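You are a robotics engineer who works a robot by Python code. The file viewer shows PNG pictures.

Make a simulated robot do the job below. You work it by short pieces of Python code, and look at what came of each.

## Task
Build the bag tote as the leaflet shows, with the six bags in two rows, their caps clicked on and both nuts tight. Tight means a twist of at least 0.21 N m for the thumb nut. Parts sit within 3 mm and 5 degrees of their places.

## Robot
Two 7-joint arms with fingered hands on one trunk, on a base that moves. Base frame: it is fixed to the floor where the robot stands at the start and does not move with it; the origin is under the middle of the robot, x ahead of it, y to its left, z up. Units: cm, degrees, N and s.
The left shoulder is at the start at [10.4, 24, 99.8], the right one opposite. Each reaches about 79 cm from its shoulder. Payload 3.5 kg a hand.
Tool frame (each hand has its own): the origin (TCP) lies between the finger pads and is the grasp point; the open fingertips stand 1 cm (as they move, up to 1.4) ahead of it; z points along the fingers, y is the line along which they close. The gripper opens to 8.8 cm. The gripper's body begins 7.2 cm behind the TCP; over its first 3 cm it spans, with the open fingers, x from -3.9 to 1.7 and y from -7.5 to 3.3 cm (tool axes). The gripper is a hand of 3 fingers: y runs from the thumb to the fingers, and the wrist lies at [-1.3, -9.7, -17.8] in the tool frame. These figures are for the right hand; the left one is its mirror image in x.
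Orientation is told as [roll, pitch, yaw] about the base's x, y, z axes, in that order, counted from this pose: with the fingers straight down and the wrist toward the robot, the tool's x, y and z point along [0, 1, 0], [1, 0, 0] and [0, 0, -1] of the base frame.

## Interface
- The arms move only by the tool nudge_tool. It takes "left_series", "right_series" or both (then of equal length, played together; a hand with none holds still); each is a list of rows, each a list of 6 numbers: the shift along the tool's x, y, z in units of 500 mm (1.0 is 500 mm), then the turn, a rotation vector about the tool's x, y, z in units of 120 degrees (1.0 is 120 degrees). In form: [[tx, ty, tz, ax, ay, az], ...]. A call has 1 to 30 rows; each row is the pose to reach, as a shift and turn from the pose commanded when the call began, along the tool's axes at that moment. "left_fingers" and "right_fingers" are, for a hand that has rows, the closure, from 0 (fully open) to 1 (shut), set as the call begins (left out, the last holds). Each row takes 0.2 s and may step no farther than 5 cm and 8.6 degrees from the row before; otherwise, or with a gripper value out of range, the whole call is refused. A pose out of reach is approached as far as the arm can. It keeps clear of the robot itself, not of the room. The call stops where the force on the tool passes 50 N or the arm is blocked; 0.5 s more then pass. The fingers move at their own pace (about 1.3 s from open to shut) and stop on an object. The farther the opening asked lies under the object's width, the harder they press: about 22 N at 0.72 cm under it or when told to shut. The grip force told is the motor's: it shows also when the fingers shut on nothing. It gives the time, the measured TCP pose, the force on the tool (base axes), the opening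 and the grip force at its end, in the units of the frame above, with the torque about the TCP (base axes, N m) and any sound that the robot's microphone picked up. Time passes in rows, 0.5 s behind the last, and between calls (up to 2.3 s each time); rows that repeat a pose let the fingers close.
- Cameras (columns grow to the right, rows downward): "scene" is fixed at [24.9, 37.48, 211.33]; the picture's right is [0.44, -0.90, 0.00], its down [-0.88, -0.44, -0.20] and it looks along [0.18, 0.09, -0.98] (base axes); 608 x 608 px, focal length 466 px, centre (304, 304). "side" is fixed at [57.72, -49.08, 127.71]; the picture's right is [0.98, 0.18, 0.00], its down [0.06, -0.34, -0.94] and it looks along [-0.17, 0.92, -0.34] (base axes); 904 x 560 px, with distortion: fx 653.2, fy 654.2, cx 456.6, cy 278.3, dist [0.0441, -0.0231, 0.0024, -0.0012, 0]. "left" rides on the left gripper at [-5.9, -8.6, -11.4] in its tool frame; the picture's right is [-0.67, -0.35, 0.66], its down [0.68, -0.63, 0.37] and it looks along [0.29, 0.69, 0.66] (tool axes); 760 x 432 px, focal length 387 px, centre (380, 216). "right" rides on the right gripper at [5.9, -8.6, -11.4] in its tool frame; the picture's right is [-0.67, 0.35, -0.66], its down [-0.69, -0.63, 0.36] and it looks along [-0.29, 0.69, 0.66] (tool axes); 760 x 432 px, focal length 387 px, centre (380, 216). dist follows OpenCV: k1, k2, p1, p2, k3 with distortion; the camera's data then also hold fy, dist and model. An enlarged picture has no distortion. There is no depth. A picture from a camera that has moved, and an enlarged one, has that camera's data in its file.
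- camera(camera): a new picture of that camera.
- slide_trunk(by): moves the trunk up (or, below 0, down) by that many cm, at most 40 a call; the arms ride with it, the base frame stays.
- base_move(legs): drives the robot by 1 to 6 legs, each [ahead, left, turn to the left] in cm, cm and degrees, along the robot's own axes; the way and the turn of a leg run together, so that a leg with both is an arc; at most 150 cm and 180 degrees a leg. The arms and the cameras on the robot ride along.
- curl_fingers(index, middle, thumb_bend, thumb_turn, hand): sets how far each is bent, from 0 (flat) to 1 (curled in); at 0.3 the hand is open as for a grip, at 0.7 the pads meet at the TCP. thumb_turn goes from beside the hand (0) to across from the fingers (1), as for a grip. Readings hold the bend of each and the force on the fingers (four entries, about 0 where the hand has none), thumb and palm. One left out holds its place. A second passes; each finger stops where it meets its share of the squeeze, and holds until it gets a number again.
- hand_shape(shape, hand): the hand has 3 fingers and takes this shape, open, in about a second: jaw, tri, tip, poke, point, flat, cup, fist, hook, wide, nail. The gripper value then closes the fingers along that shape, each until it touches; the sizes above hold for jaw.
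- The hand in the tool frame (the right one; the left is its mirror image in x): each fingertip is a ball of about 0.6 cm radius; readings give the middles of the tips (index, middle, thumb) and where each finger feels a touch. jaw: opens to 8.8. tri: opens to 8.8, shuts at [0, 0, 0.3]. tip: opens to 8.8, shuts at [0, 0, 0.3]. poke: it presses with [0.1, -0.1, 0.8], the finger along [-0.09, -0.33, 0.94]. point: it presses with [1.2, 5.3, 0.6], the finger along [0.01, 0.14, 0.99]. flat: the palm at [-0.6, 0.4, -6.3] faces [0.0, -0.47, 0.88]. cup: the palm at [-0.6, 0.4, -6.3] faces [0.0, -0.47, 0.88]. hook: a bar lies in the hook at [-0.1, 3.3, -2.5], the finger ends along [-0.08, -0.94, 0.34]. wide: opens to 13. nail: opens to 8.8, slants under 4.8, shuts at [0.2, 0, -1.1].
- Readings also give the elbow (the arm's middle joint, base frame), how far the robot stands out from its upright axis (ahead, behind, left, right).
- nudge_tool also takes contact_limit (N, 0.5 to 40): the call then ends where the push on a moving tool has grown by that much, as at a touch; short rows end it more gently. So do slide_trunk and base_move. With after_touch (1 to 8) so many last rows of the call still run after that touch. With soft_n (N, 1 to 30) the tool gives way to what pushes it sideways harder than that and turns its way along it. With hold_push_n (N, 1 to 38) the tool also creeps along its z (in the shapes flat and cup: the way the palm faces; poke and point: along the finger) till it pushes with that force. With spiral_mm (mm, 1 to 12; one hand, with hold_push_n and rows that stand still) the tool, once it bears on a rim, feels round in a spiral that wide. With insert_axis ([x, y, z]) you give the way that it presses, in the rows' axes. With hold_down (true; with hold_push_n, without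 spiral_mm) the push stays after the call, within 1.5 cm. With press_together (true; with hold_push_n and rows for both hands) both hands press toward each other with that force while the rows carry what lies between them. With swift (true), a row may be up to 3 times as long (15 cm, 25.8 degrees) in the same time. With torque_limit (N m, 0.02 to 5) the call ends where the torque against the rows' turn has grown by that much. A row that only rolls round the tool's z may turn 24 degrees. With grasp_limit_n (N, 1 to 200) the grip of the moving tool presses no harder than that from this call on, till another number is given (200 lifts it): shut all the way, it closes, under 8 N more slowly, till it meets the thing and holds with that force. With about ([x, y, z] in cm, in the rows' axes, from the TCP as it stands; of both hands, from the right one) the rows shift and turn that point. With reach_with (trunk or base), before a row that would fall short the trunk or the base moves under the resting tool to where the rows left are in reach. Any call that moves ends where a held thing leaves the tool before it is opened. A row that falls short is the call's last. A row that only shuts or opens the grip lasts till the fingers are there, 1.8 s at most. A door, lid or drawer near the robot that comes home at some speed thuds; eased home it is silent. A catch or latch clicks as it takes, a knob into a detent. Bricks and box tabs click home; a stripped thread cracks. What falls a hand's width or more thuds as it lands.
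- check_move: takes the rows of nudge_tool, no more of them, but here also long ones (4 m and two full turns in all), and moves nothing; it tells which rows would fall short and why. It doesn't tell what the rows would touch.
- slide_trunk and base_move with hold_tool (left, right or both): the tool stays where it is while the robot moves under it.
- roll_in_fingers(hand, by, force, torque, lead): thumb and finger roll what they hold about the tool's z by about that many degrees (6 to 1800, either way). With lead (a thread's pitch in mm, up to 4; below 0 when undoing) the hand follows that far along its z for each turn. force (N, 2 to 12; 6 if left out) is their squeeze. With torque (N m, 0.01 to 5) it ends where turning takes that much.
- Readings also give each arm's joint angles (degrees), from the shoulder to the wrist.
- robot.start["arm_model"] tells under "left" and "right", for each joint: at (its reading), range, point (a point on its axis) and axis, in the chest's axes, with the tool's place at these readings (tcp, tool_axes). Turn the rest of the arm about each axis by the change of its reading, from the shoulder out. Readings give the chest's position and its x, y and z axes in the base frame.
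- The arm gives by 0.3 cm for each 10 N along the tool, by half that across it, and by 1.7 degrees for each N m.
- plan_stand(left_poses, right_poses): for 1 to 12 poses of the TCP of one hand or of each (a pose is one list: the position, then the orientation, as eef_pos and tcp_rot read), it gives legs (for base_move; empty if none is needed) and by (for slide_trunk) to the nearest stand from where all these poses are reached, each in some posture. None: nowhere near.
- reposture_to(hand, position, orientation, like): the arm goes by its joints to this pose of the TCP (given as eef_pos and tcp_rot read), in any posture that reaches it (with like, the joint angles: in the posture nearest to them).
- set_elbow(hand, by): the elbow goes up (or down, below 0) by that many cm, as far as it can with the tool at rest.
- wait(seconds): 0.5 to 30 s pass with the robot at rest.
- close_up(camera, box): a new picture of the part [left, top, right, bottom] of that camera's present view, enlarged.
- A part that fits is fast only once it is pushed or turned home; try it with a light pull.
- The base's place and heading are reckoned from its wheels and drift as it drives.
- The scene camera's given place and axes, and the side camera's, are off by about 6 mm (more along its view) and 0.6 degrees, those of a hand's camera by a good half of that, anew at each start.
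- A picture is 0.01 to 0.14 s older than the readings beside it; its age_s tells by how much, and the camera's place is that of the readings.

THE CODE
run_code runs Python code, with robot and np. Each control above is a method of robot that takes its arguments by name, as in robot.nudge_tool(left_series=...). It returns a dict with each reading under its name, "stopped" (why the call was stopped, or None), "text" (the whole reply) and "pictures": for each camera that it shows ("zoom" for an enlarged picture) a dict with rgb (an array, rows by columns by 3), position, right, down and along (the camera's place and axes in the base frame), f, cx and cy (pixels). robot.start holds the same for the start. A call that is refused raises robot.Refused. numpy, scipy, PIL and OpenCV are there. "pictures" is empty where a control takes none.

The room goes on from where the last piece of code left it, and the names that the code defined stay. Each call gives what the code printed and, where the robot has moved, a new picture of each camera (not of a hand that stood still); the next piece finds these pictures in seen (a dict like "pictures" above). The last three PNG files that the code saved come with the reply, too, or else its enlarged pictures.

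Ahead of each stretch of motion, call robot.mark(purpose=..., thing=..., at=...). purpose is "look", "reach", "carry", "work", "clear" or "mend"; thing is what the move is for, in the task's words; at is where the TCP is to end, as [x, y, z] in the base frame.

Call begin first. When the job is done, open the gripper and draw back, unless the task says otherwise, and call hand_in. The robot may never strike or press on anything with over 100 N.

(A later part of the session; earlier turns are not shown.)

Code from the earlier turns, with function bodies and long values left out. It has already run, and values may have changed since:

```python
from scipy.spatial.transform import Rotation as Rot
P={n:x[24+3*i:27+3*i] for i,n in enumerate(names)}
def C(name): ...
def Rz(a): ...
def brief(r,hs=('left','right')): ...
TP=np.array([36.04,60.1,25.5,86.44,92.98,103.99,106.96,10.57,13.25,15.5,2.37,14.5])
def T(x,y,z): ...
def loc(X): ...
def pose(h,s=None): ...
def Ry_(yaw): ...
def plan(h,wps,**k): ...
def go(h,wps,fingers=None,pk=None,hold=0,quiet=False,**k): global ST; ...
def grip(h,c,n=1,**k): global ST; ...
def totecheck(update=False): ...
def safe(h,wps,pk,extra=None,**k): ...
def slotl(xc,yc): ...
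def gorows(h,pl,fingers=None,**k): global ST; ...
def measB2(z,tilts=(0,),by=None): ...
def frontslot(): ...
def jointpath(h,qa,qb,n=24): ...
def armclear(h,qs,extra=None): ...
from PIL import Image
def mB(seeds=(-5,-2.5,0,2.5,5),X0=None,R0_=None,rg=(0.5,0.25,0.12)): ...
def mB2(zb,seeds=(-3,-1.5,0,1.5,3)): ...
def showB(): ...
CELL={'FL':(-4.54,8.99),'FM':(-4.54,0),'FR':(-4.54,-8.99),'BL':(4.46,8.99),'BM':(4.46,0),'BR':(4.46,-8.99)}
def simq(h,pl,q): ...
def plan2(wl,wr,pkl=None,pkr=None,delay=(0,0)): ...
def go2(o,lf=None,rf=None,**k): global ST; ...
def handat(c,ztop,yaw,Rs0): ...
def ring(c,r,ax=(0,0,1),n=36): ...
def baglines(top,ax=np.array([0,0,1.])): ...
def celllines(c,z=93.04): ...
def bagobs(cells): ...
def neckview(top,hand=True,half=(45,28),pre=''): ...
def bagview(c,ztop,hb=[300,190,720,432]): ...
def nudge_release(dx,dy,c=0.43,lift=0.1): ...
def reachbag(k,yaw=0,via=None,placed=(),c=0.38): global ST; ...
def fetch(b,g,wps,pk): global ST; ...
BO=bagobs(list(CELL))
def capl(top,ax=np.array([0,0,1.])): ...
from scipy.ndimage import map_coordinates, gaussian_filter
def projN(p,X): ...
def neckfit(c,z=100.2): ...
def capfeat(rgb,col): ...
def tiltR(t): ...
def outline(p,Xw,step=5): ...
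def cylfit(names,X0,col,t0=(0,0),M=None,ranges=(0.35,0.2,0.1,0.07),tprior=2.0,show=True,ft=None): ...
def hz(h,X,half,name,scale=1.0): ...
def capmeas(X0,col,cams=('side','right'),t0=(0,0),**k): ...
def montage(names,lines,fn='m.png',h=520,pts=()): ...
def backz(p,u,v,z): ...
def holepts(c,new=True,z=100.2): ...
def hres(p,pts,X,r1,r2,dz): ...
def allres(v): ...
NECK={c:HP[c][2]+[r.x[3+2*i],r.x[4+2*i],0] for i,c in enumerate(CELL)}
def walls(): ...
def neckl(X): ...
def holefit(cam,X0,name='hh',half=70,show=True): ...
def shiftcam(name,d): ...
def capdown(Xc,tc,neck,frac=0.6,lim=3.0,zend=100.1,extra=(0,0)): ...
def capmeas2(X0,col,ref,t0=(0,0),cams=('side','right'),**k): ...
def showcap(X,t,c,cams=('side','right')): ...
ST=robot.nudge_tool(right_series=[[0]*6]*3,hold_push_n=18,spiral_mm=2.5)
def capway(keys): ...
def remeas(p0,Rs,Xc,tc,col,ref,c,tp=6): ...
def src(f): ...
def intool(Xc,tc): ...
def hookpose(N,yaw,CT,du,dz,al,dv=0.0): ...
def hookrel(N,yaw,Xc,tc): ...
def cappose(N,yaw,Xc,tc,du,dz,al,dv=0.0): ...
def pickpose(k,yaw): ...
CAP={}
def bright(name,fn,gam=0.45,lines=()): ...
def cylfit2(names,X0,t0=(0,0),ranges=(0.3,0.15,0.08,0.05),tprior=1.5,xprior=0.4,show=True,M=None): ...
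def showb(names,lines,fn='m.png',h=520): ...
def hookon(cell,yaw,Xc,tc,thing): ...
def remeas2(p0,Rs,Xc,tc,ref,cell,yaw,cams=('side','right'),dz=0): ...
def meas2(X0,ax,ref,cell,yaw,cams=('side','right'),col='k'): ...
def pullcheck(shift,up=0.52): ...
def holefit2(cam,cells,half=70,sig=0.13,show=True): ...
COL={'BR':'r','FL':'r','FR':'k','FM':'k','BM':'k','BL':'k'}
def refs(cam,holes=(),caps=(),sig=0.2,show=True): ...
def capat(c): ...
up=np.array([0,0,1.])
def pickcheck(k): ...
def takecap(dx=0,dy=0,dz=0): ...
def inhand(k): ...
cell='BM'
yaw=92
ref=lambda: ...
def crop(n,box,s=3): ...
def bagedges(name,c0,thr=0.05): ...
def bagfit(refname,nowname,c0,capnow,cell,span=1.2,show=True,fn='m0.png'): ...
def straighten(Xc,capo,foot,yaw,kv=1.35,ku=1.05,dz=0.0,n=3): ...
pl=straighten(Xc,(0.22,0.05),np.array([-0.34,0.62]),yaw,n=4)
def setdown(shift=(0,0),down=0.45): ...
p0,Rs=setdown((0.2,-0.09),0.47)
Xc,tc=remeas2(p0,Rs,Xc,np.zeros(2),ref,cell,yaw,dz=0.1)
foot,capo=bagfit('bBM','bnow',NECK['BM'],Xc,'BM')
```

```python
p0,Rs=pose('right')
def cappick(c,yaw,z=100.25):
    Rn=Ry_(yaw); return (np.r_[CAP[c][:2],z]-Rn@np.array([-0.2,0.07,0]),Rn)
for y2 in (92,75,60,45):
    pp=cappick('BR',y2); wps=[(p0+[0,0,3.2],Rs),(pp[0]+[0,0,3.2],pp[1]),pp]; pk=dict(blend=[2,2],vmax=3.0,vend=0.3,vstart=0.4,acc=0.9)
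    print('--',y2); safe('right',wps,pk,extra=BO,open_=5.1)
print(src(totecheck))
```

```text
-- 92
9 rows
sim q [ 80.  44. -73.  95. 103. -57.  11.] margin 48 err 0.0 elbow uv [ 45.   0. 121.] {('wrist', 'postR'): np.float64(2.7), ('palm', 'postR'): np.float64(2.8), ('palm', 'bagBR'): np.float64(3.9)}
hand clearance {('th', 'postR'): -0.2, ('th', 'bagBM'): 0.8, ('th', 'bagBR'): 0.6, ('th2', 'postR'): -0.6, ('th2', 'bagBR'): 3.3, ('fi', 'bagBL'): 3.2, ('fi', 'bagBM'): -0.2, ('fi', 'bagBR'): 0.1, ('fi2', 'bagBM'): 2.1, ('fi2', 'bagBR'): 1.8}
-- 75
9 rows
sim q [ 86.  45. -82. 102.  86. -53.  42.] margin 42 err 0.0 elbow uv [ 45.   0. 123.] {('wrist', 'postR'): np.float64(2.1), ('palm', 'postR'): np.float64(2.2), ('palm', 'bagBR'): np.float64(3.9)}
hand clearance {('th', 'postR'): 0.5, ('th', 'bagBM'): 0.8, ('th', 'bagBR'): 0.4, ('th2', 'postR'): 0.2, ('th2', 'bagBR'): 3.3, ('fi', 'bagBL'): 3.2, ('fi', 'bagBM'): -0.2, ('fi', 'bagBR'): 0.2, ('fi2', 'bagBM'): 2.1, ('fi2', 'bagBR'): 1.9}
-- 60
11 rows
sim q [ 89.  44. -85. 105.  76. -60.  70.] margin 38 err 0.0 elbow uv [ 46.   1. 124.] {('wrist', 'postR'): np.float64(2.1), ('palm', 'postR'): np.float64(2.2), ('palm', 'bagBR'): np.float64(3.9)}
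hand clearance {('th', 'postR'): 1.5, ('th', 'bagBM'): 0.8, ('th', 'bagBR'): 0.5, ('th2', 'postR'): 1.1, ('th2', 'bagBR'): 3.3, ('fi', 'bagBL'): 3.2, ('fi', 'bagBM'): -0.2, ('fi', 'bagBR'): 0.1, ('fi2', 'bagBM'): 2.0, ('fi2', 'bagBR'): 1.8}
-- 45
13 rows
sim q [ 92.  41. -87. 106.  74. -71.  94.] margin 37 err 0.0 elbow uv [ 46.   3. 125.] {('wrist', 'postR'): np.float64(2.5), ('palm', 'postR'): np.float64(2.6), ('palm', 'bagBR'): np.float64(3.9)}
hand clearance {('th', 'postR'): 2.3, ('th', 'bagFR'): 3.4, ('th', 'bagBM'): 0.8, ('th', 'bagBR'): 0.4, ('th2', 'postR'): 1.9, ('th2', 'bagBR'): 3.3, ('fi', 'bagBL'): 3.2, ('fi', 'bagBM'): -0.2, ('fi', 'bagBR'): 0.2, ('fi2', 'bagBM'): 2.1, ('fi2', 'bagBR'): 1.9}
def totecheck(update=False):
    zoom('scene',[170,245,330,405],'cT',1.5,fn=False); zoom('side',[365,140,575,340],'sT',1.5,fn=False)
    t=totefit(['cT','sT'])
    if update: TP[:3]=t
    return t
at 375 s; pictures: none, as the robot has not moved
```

```python
t=totecheck(); print(t,TP[:3], (np.r_[np.array(t[:2])-TP[:2],0]@Rz(TP[2])))
p0,Rs=pose('right'); pp=cappick('BR',55); wps=[(p0+[0,0,3.2],Rs),(pp[0]+[0,0,3.2],pp[1]),pp]; pk=dict(blend=[2,2],vmax=3.2,vend=0.3,vstart=0.4,acc=0.9)
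robot.mark(purpose='clear',thing='black cap',at=[float(v_) for v_ in p0+[0,0,3.2]])
grip('right',0.42)
robot.mark(purpose='mend',thing='back-right bag',at=[float(v_) for v_ in pp[0]])
go('right',wps,pk=pk); print(pose('right')[0]-pp[0])
cell='BR'; yaw=55
def capcheck(c):
    X0=CAP[c]; hz('right',X0-[0,0,.7],110,'kright'); hz('side',X0-[0,0,.7],38,'kside'); p=C('kright')
    X,t=(cylfit2(['kright'],X0,tprior=0.05,xprior=0.15) if COL[c]=='k' else cylfit(['kright'],X0,'r',tprior=0.05)); X=backz(p,*[np.array([v_]) for v_ in projN(p,X-[0,0,.7])],99.8)[0]+[0,0,.7]
    p0,Rs=pose('right'); print('in tool: known',Rs.T@(X0-p0),'seen',Rs.T@(X-p0)); showb(['kside','kright'],capl(X0,up),'m.png',h=450)
capcheck('BR')
CAP['BM']=capat('BM'); showb(['cBM'],capl(CAP['BM'],up),'m0.png',h=400)
```

```text
tote [35.99 60.38 26.08] 82 med 0.023 shift in tote axes [0.   0.02] -0.027
[35.99 60.37 26.08] [36.   60.35 26.11] [0.   0.02 0.  ]
stopped: None | clock 376.7
right [39.9, 62.04, 100.0] [9.5, -0.1, 92.1] F [0.4, -0.5, 0.5] T [-0.01, -0.01, 0.01] w 5.07 g 0.1 q [87.3, 30.6, -79.6, 82.1, 114.7, -52.6, 9.4] el [41.5, 24.04, 121.72]
  >> right joints allow a turn about the tool's z of: [120.0, -60.0]
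tips [[0.44, 3.07, 0.26], [-0.94, 3.13, 0.31], [0.08, -3.25, 0.33]] ff [0.0, 0.1, 0.0, 0.1, 0.0, 0.1]
stopped: None | clock 379.3
right [43.79, 54.72, 100.04] [0.1, 0.2, 55.0] F [0.2, -0.2, 0.3] T [-0.04, -0.03, 0.01] w 5.12 g 0.0 q [97.5, 43.2, -95.1, 106.1, 73.5, -55.6, 81.7] el [41.88, 19.06, 128.21]
  >> right joints allow a turn about the tool's z of: [100.0, -20.0]
[-0.11  0.23 -0.21]
cyl [('kright', 100, 0.003)] top [  4.72  -8.91 100.4 ] tilt tote [-0. -0.]
in tool: known [-0.42 -0.06 -0.46] seen [-0.41 -0.1  -0.46]
BM cap off [-0.04 -0.07]
at 379 s; pictures: scene, right, side, m.png, m0.png
```

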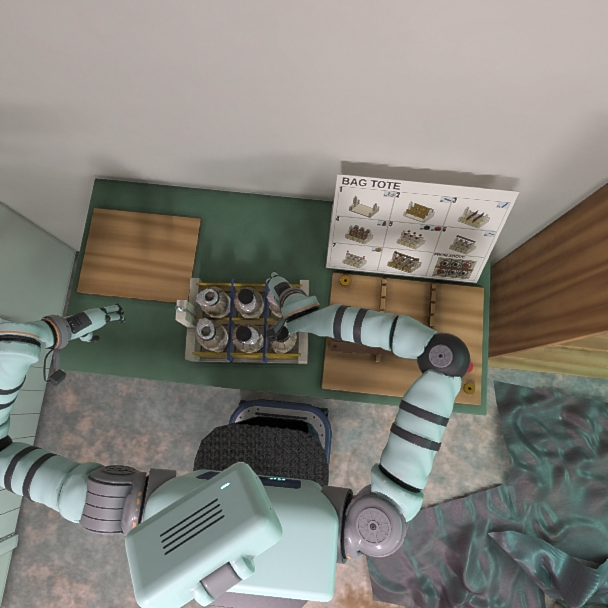

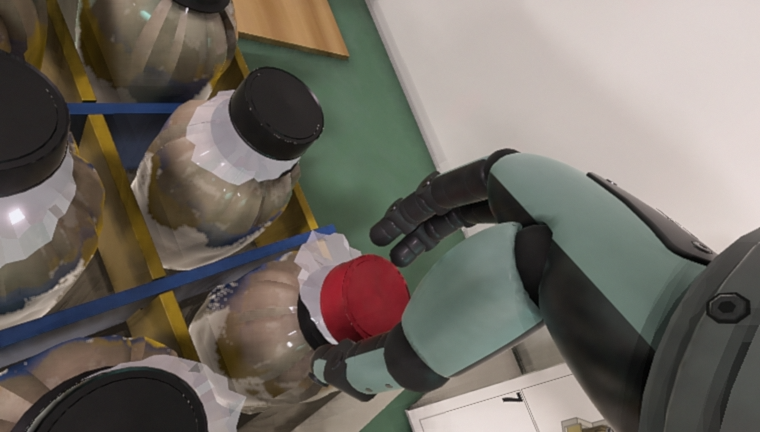

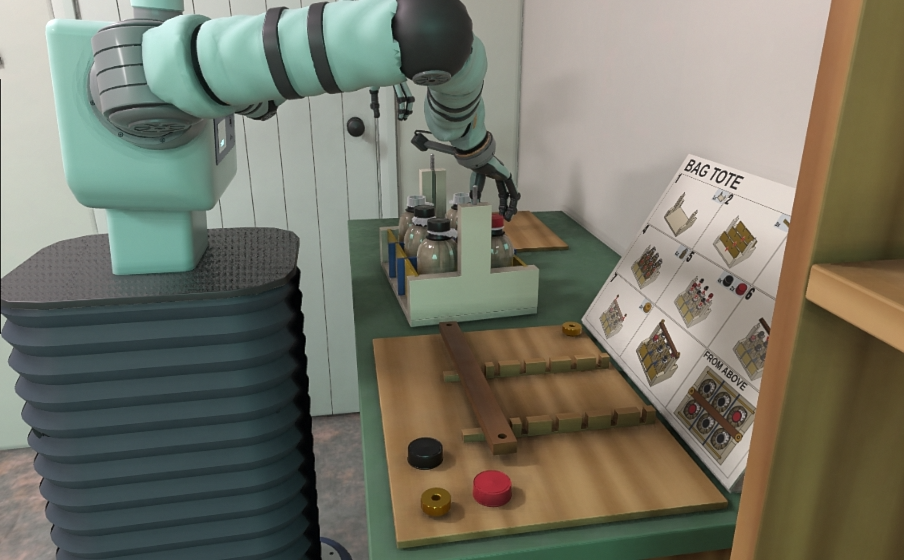

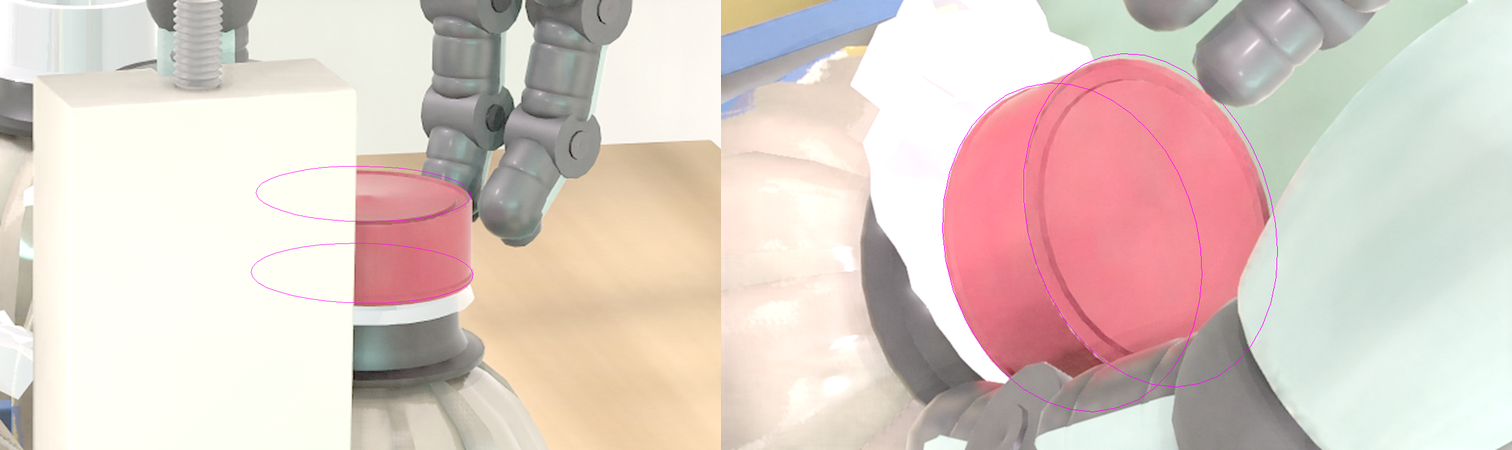

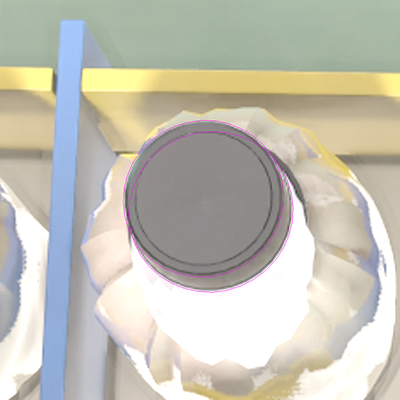

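```python
for c in CAP: CAP[c]=backz(C('c'+c),*[np.array([v_]) for v_ in projN(C('c'+c),CAP[c])],100.45)[0]
takecap(-0.16,-0.13,0)
p0,Rs=pullcheck((-0.18,-0.1),0.42)
ref=lambda:refs('right',[],['BM','FR'])
Xc,tc=meas2(CAP['BR']+Rz(TP[2])@[-0.2,-0.1,0.25],up,ref,cell,yaw,col='r')
hz('scene',T(*CELL[cell],93),38,'bnow'); foot,capo=bagfit('bBR','bnow',CAP['BR'],Xc,'BR'); print(foot,capo)
```

```text
stopped: None | clock 381.0
right [43.9, 54.56, 100.07] [0.1, 0.2, 55.0] F [-1.1, 0.6, -0.1] T [0.04, 0.01, 0.0] w 3.11 g 7.6 q [97.3, 43.6, -95.1, 106.4, 73.3, -55.6, 81.6] el [41.97, 18.76, 128.18]
  >> right joints allow a turn about the tool's z of: [100.0, -20.0]
tips [[0.56, 2.04, 0.31], [-1.06, 2.13, 0.31], [-0.04, -2.34, 0.17]] ff [4.0, 2.8, 0.0, 0.0, 6.2, 0.0]
tips centre [-0.37 -0.06  2.3 ]
stopped: None | clock 382.1
right [43.72, 54.19, 100.39] [0.1, 0.2, 55.0] F [-0.4, 0.0, -2.5] T [-0.04, -0.03, 0.03] w 3.05 g 9.1 q [97.8, 44.3, -95.0, 107.4, 73.8, -56.0, 81.8] el [41.9, 18.43, 128.49]
  >> right joints allow a turn about the tool's z of: [100.0, -20.0]
moved [-0.32 -0.25  0.32]
refs [('BM', 0.02), ('FR', 0.02)] seen minus known [-0.   -0.02  0.01]
cyl [('kside', 61, 0.013), ('kright', 99, 0.006)] top [  4.3   -9.06 100.9 ] tilt tote [1.74 2.04]
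du -0.28 dv 0.26 dz -0.68  tilt u 0.9 v -2.5
cap top off cell [-0.16 -0.07]
foot off [-0.36  0.08] refined [-0.29  0.12 -0.07 -0.01  0.01] score 0.162 0.161 median 0.075 1244
[-0.29  0.12] [-0.16 -0.06]
at 382 s; pictures: scene, right, side, m.png, m0.png
```

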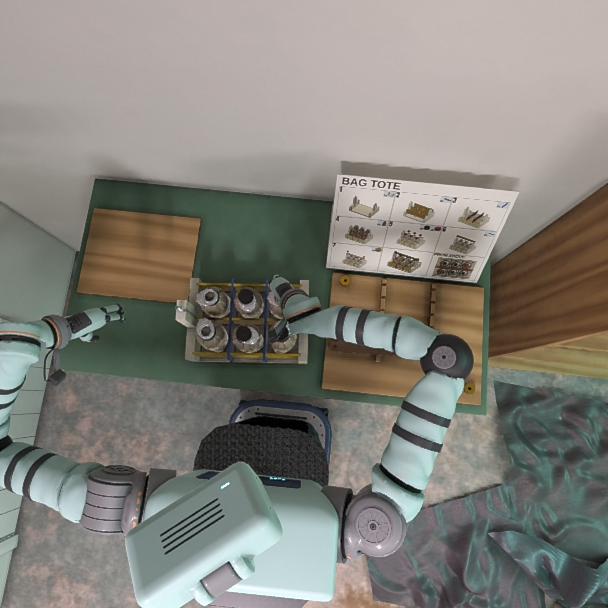

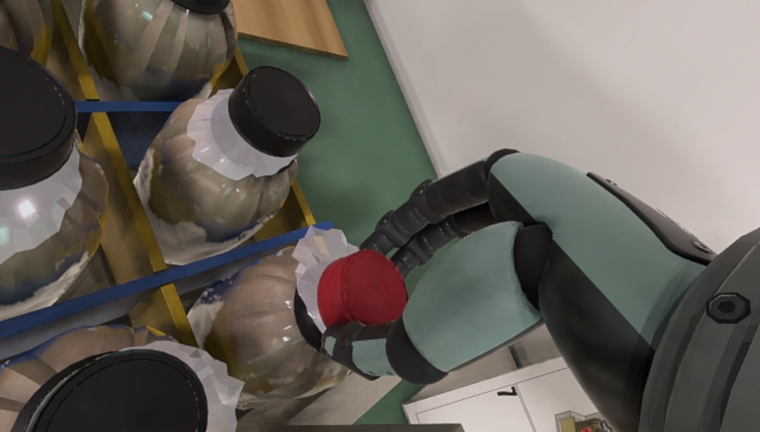

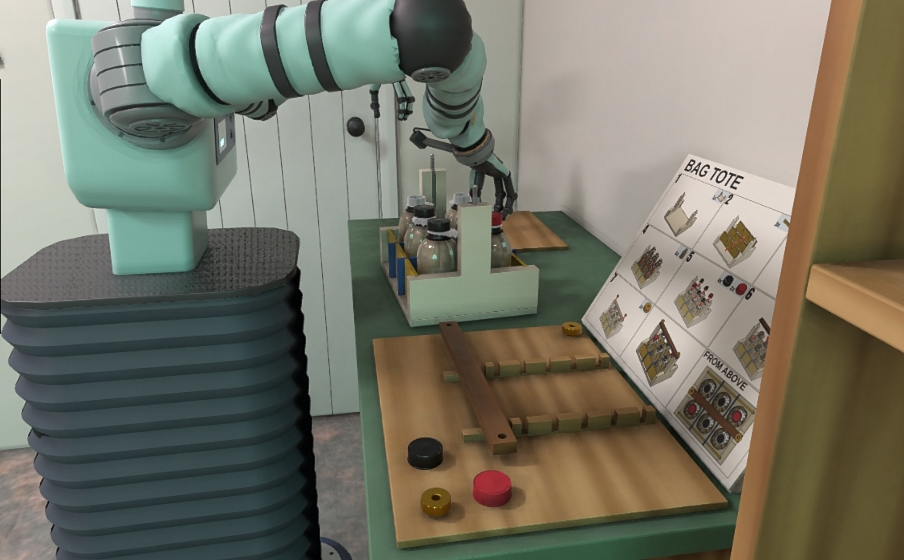

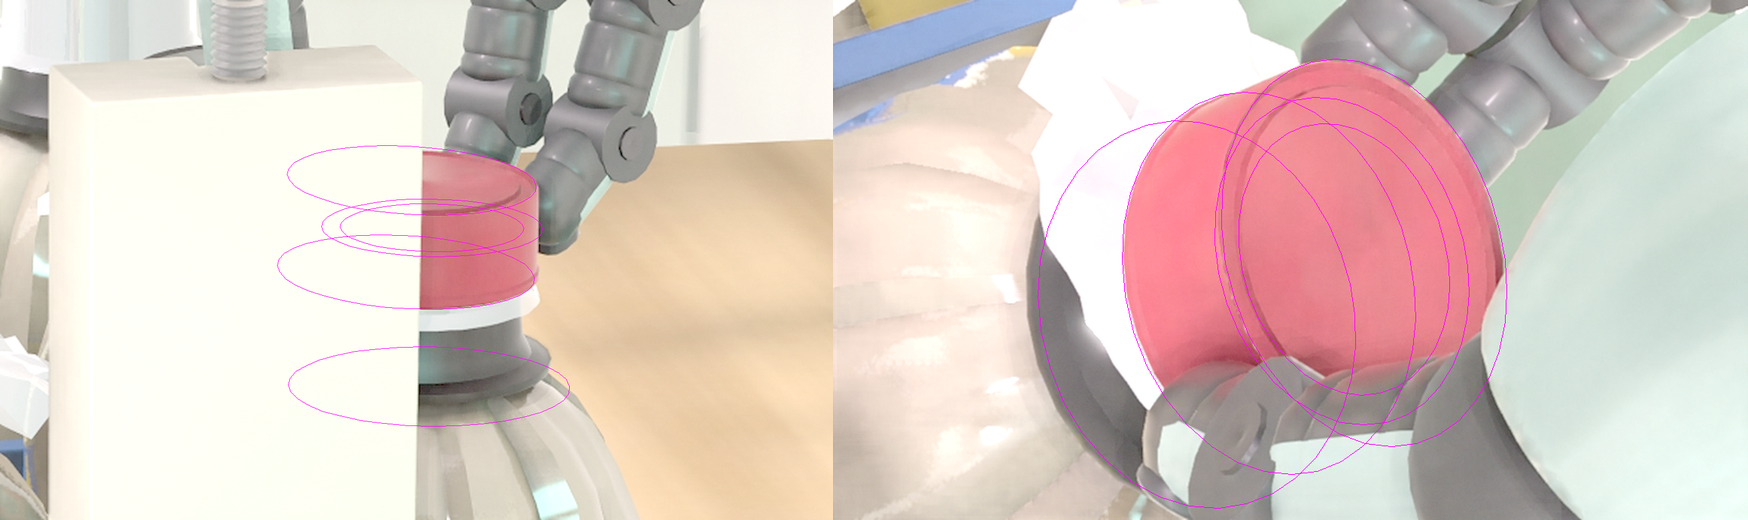

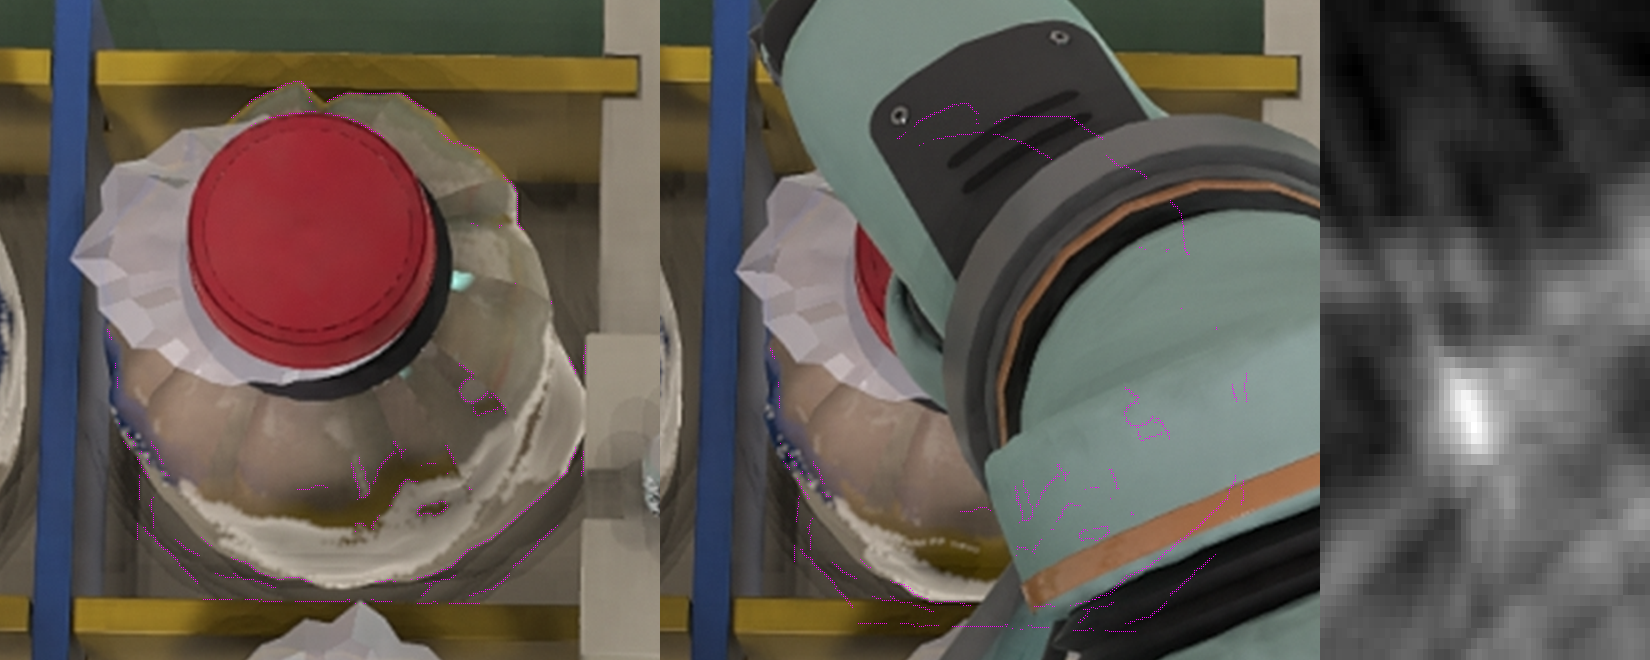

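```python
p0,Rs=setdown((0.21,-0.07),0.52)
Xc,tc=meas2(Xc+Rz(TP[2])@[0.25,-0.08,-0.4],up,ref,cell,yaw,col='r')
hz('scene',T(*CELL[cell],93),38,'bnow'); foot,capo=bagfit('bBR','bnow',CAP['BR'],Xc,'BR'); print(foot,capo)
```

```text
stopped: None | clock 383.3
right [43.96, 54.23, 100.07] [0.1, 0.2, 55.0] F [-0.1, 0.1, 0.3] T [0.02, 0.0, 0.02] w 3.1 g 8.9 q [97.1, 44.1, -95.1, 106.7, 73.2, -55.5, 81.4] el [41.77, 18.46, 128.14]
  >> right joints allow a turn about the tool's z of: [100.0, -20.0]
refs [('BM', 0.05), ('FR', 0.05)] seen minus known [-0.1  -0.   -0.07]
cyl [('kside', 63, 0.02), ('kright', 101, 0.008)] top [  4.49  -9.18 100.53] tilt tote [1.32 2.37]
du -0.18 dv 0.06 dz -1.05  tilt u 1.4 v -2.3
cap top off cell [ 0.03 -0.19]
foot off [-0.08 -0.12] refined [-0.07 -0.12 -0.16  0.03  0.02] score 0.171 0.168 median 0.078 1244
[-0.07 -0.12] [ 0.05 -0.17]
at 383 s; pictures: scene, right, side, m.png, m0.png
```

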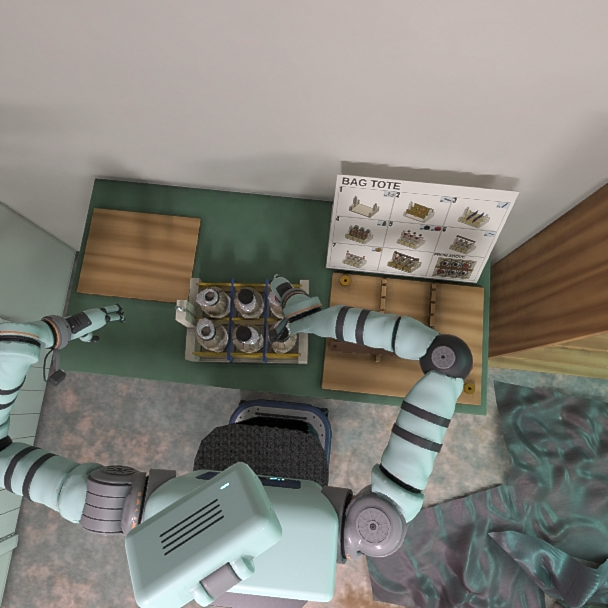

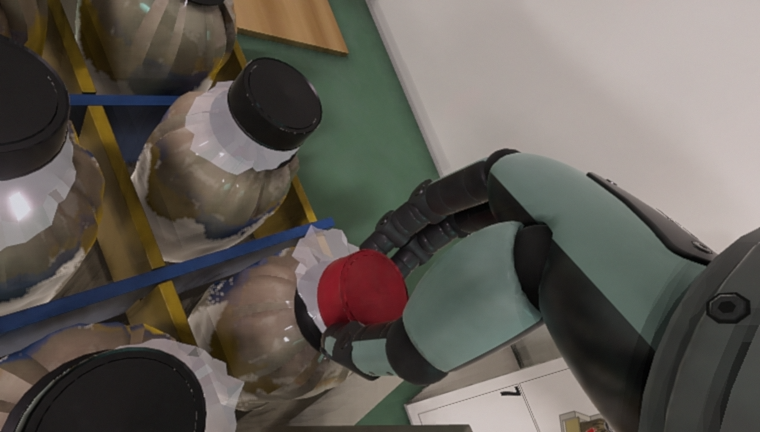

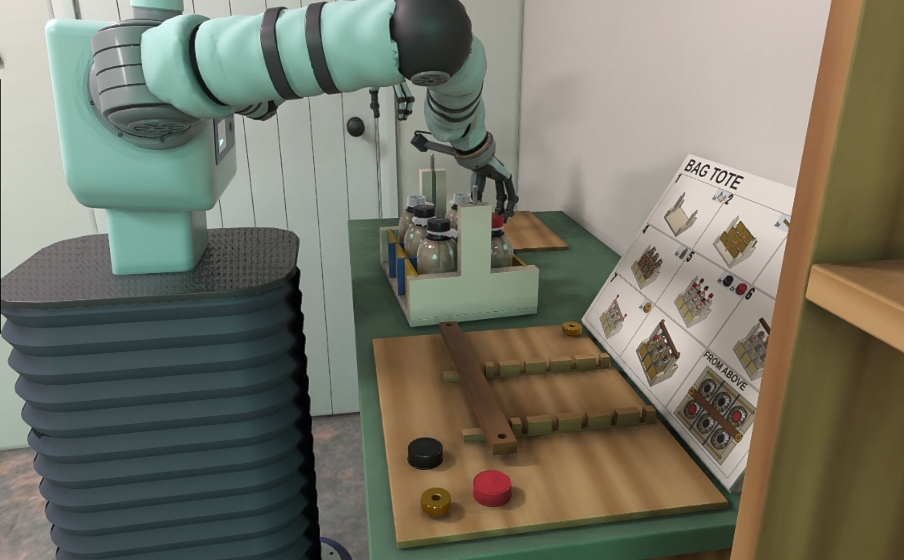

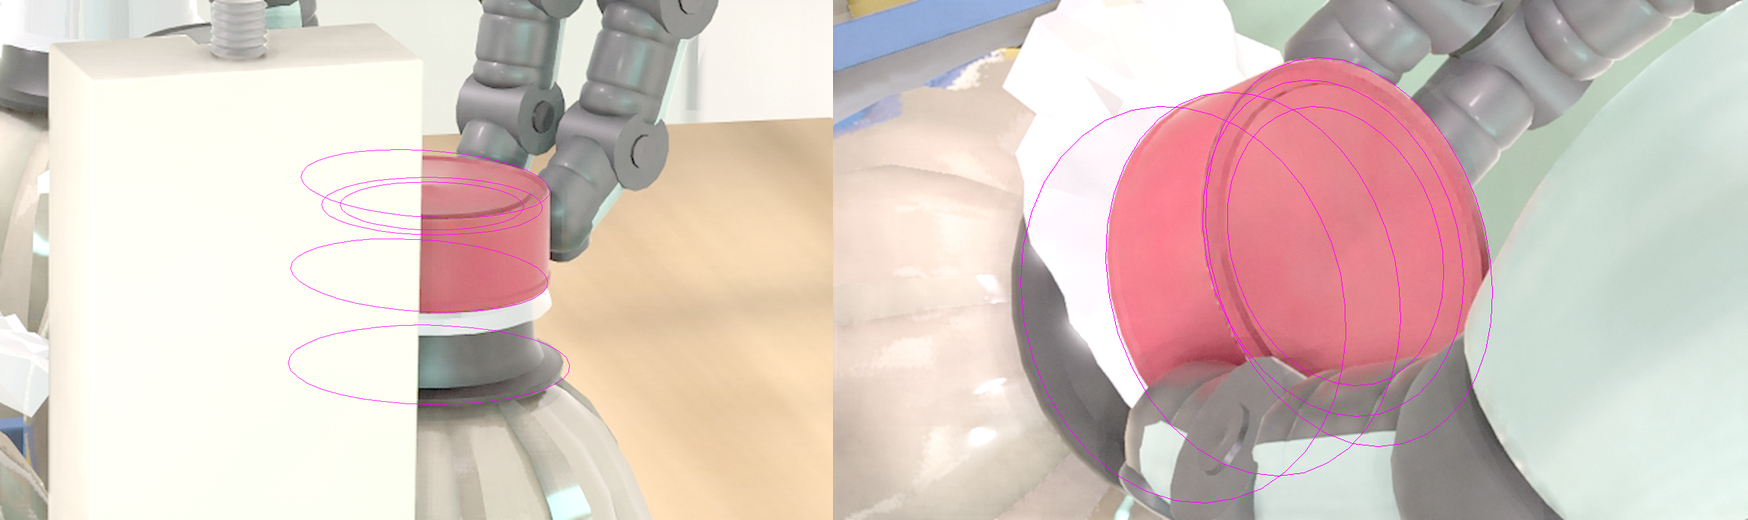

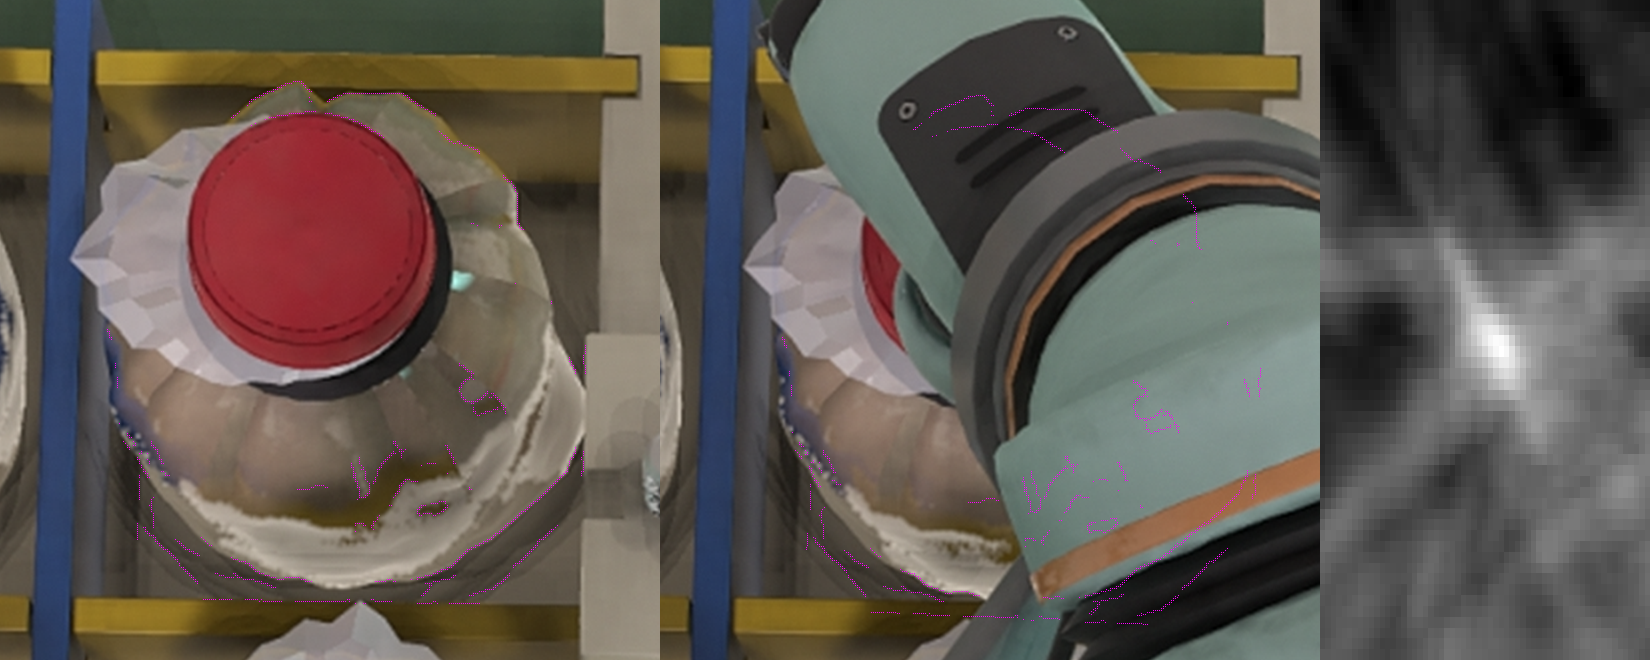

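```python
def pickpose(k,yaw,z=87.22):
    Rn=Ry_(yaw); return (np.r_[P[k][:2],z]-Rn@np.array([-0.2,0.05,0]),Rn)
p0,Rs=pose('right')
for ypick,mid in ((105,[(T(-4.5,-8.6,105),Ry_(75)),(T(-9.5,-17,102.5),Ry_(95)),(T(-11,-33,96),Ry_(104))]),(120,[(T(-4.5,-8.6,105),Ry_(75)),(T(-9.5,-17,102.5),Ry_(98)),(T(-11,-33,96),Ry_(112))]),(5,[(T(9.5,-12,104.5),Ry_(40)),(T(7,-25,102),Ry_(25)),(T(-8,-44,95),Ry_(8))])):
    pp=pickpose('capk4',ypick)
    wps=[(p0+[0,0,3.6],Rs)]+mid+[(pp[0]+[0,0,3.5],pp[1]),pp]
    pk=dict(blend=[2]+[4]*len(mid)+[2.5],vmax=4.0,vend=0.3,vstart=0.4,acc=1.0)
    print('--',ypick); safe('right',wps,pk,extra=BO,open_=5.1)
    pl,rows=plan('right',wps,**pk); print(robot.check_move(right_series=rows)['text'][:200])
print(robot.start['arm_model']['right'])
```

```text
-- 105
21 rows
sim q [ 31.  96. -67.  96. 158. -58. -92.] margin 4 err 0.0 elbow uv [ 22. -18. 124.] {('wrist', 'postR'): np.float64(2.8), ('palm', 'postR'): np.float64(2.7)}
hand clearance {('th', 'postR'): 1.5, ('th', 'bagFR'): 3.0, ('th', 'bagBR'): 0.7, ('th2', 'postR'): 1.2, ('fi', 'postR'): 2.5, ('fi', 'bagFR'): 1.5, ('fi', 'bagBR'): 0.0, ('fi2', 'postR'): 2.8, ('fi2', 'bagBR'): 2.4}
every row is in reach
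right fingertips at the last pose, as now bent (base frame): [[42.6, 10.1, 86.7], [44.0, 10.6, 86.7], [44.3, 6.1, 86.8]]
-- 120
21 rows
sim q [ 33.  92. -65.  92. 156. -72. -94.] margin 5 err 0.0 elbow uv [ 23. -18. 122.] {('wrist', 'postR'): np.float64(2.8), ('palm', 'postR'): np.float64(2.7)}
hand clearance {('th', 'postR'): 1.6, ('th', 'bagFR'): 3.0, ('th', 'bagBR'): 0.7, ('th2', 'postR'): 1.2, ('fi', 'postR'): 2.6, ('fi', 'bagFR'): 1.5, ('fi', 'bagBR'): 0.0, ('fi2', 'postR'): 2.9, ('fi2', 'bagBR'): 2.4}
every row is in reach
right fingertips at the last pose, as now bent (base frame): [[42.2, 9.7, 86.7], [43.5, 10.5, 86.7], [44.9, 6.3, 86.8]]
-- 5
21 rows
sim q [ 43. 103. -90. 130.  18. -47. 123.] margin 10 err 0.0 elbow uv [ 21. -18. 127.] {('wrist', 'postR'): np.float64(2.8), ('palm', 'postR'): np.float64(2.7)}
hand clearance {('th', 'postR'): 1.1, ('th', 'bagBR'): 0.7, ('th2', 'postR'): 1.2, ('fi', 'bagBR'): 0.0, ('fi2', 'bagBR'): 2.4}
every row is in reach
right fingertips at the last pose, as now bent (base frame): [[45.8, 9.4, 86.7], [46.0, 7.9, 86.7], [41.5, 8.4, 86.8]]
{'at': [169.88, 44.5, -76.41, 93.6, -109.75, 128.16, -137.4], 'range': [[-66.0, 170.0], [-23.0, 147.0], [-147.0, 147.0], [2.0, 144.0], [-164.0, 164.0], [-164.0, 164.0], [-172.0, 172.0]], 'point': [[3.66, -17.47, 0.01], [4.01, -23.04, 3.78], [5.39, -24.68, 12.56], [8.18, -25.71, 33.63], [7.1, -17.13, 37.77], [3.92, 1.85, 40.56], [8.48, 1.86, 37.49]], 'axis': [[-0.0004, -0.9558, 0.294], [0.985, -0.0512, -0.1649], [0.1532, -0.1814, 0.9714], [-0.9761, -0.181, 0.1202], [-0.1633, 0.9761, 0.1433], [0.0872, 0.6392, -0.7641], [0.83, 0.0025, -0.5578]], 'slides': [False, False, False, False, False, False, False], 'tcp': [18.89, 3.17, 26.93], 'tool_axes': [[-0.0015, 1.0, 0.0022], [0.945, 0.0007, 0.3272], [0.3272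, 0.0026, -0.945]]}
at 383 s; pictures: scene, side
```

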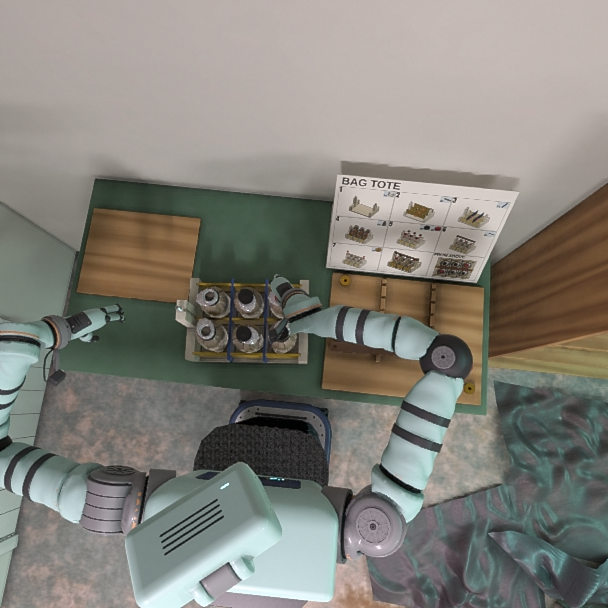

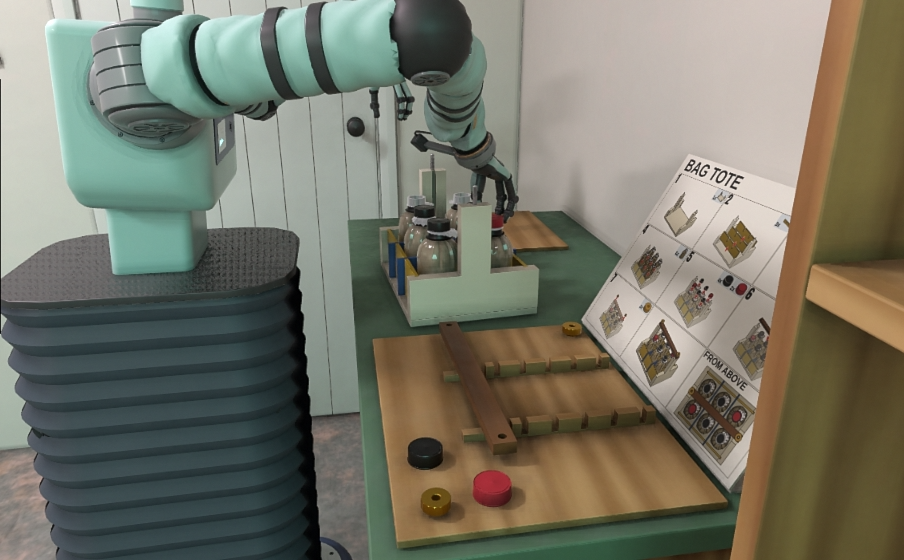

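```python
ypick=5; pp=pickpose('capk4',ypick)
wps=[(p0+[0,0,3.6],Rs),(T(9.8,-11.5,104.5),Ry_(40)),(T(7.5,-25,102),Ry_(25)),(T(-8,-44,95),Ry_(8)),(pp[0]+[0,0,3.5],pp[1]),pp]
pk=dict(blend=[2,3.5,5,4,2.5],vmax=4.0,vend=0.3,vstart=0.4,acc=1.0)
robot.mark(purpose='clear',thing='red cap',at=[float(v_) for v_ in p0+[0,0,3.6]])
grip('right',0.42)
robot.mark(purpose='reach',thing='black cap',at=[float(v_) for v_ in pp[0]])
go('right',wps,pk=pk); print(pose('right')[0]-pp[0])
def capat(c):
    X0=T(*CELL[c],100.45); hz('scene',X0-[0,0,.7],16,'c'+c); pc=C('c'+c)
    if COL[c]=='r': X,t=cylfit(['c'+c],X0,'r',tprior=0.05,show=False)
    else: X,t=cylfit2(['c'+c],X0,tprior=0.05,ranges=(0.4,0.2,0.1,0.06),show=False)
    X=backz(pc,*[np.array([v_]) for v_ in projN(pc,X-[0,0,.7])],99.75)[0]+[0,0,.7]
    print(c,'cap off',(loc(X)[:2]-CELL[c]).round(2)); return X
for c in CAP: CAP[c]=capat(c)
showb(['c'+c for c in CAP],sum([capl(CAP[c],up) for c in CAP],[]),'m0.png',h=400)
pickcheck('capk4')
```

```text
stopped: None | clock 384.6
right [44.01, 54.21, 100.04] [0.1, 0.2, 55.0] F [1.1, 0.2, 0.5] T [0.01, 0.03, 0.0] w 5.01 g 0.0 q [97.1, 44.1, -95.1, 106.7, 73.2, -55.5, 81.4] el [41.84, 18.45, 128.08]
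  >> right joints allow a turn about the tool's z of: [100.0, -20.0]
tips [[0.49, 3.07, 0.37], [-0.84, 3.21, 0.27], [0.02, -3.19, 0.24]] ff [0.0, 0.0, 0.1, 0.0, 0.0, 0.0]
stopped: None | clock 389.7
right [43.95, 8.41, 86.85] [0.0, -0.5, 4.9] F [0.7, -0.7, 0.4] T [0.0, 0.02, -0.03] w 5.09 g 0.1 q [61.5, 102.4, -111.7, 129.5, 12.6, -47.5, 128.4] el [26.83, -9.01, 127.93]
  >> right joints allow a turn about the tool's z of: [50.0, -40.0]
[ 0.17 -0.11 -0.37]
BR cap off [ 0.   -0.06]
FR cap off [0.09 0.03]
FM cap off [-0.27  0.03]
BM cap off [-0.03 -0.07]
cyl2 [('kright', 122, 0.023)] top [-15.9  -50.24  87.46] tilt tote [0. 0.]
in tool: known [-0.07 -0.11 -0.48] seen [-0.23 -0.03 -0.48]
at 390 s; pictures: scene, right, side, m0.png, m.png
```

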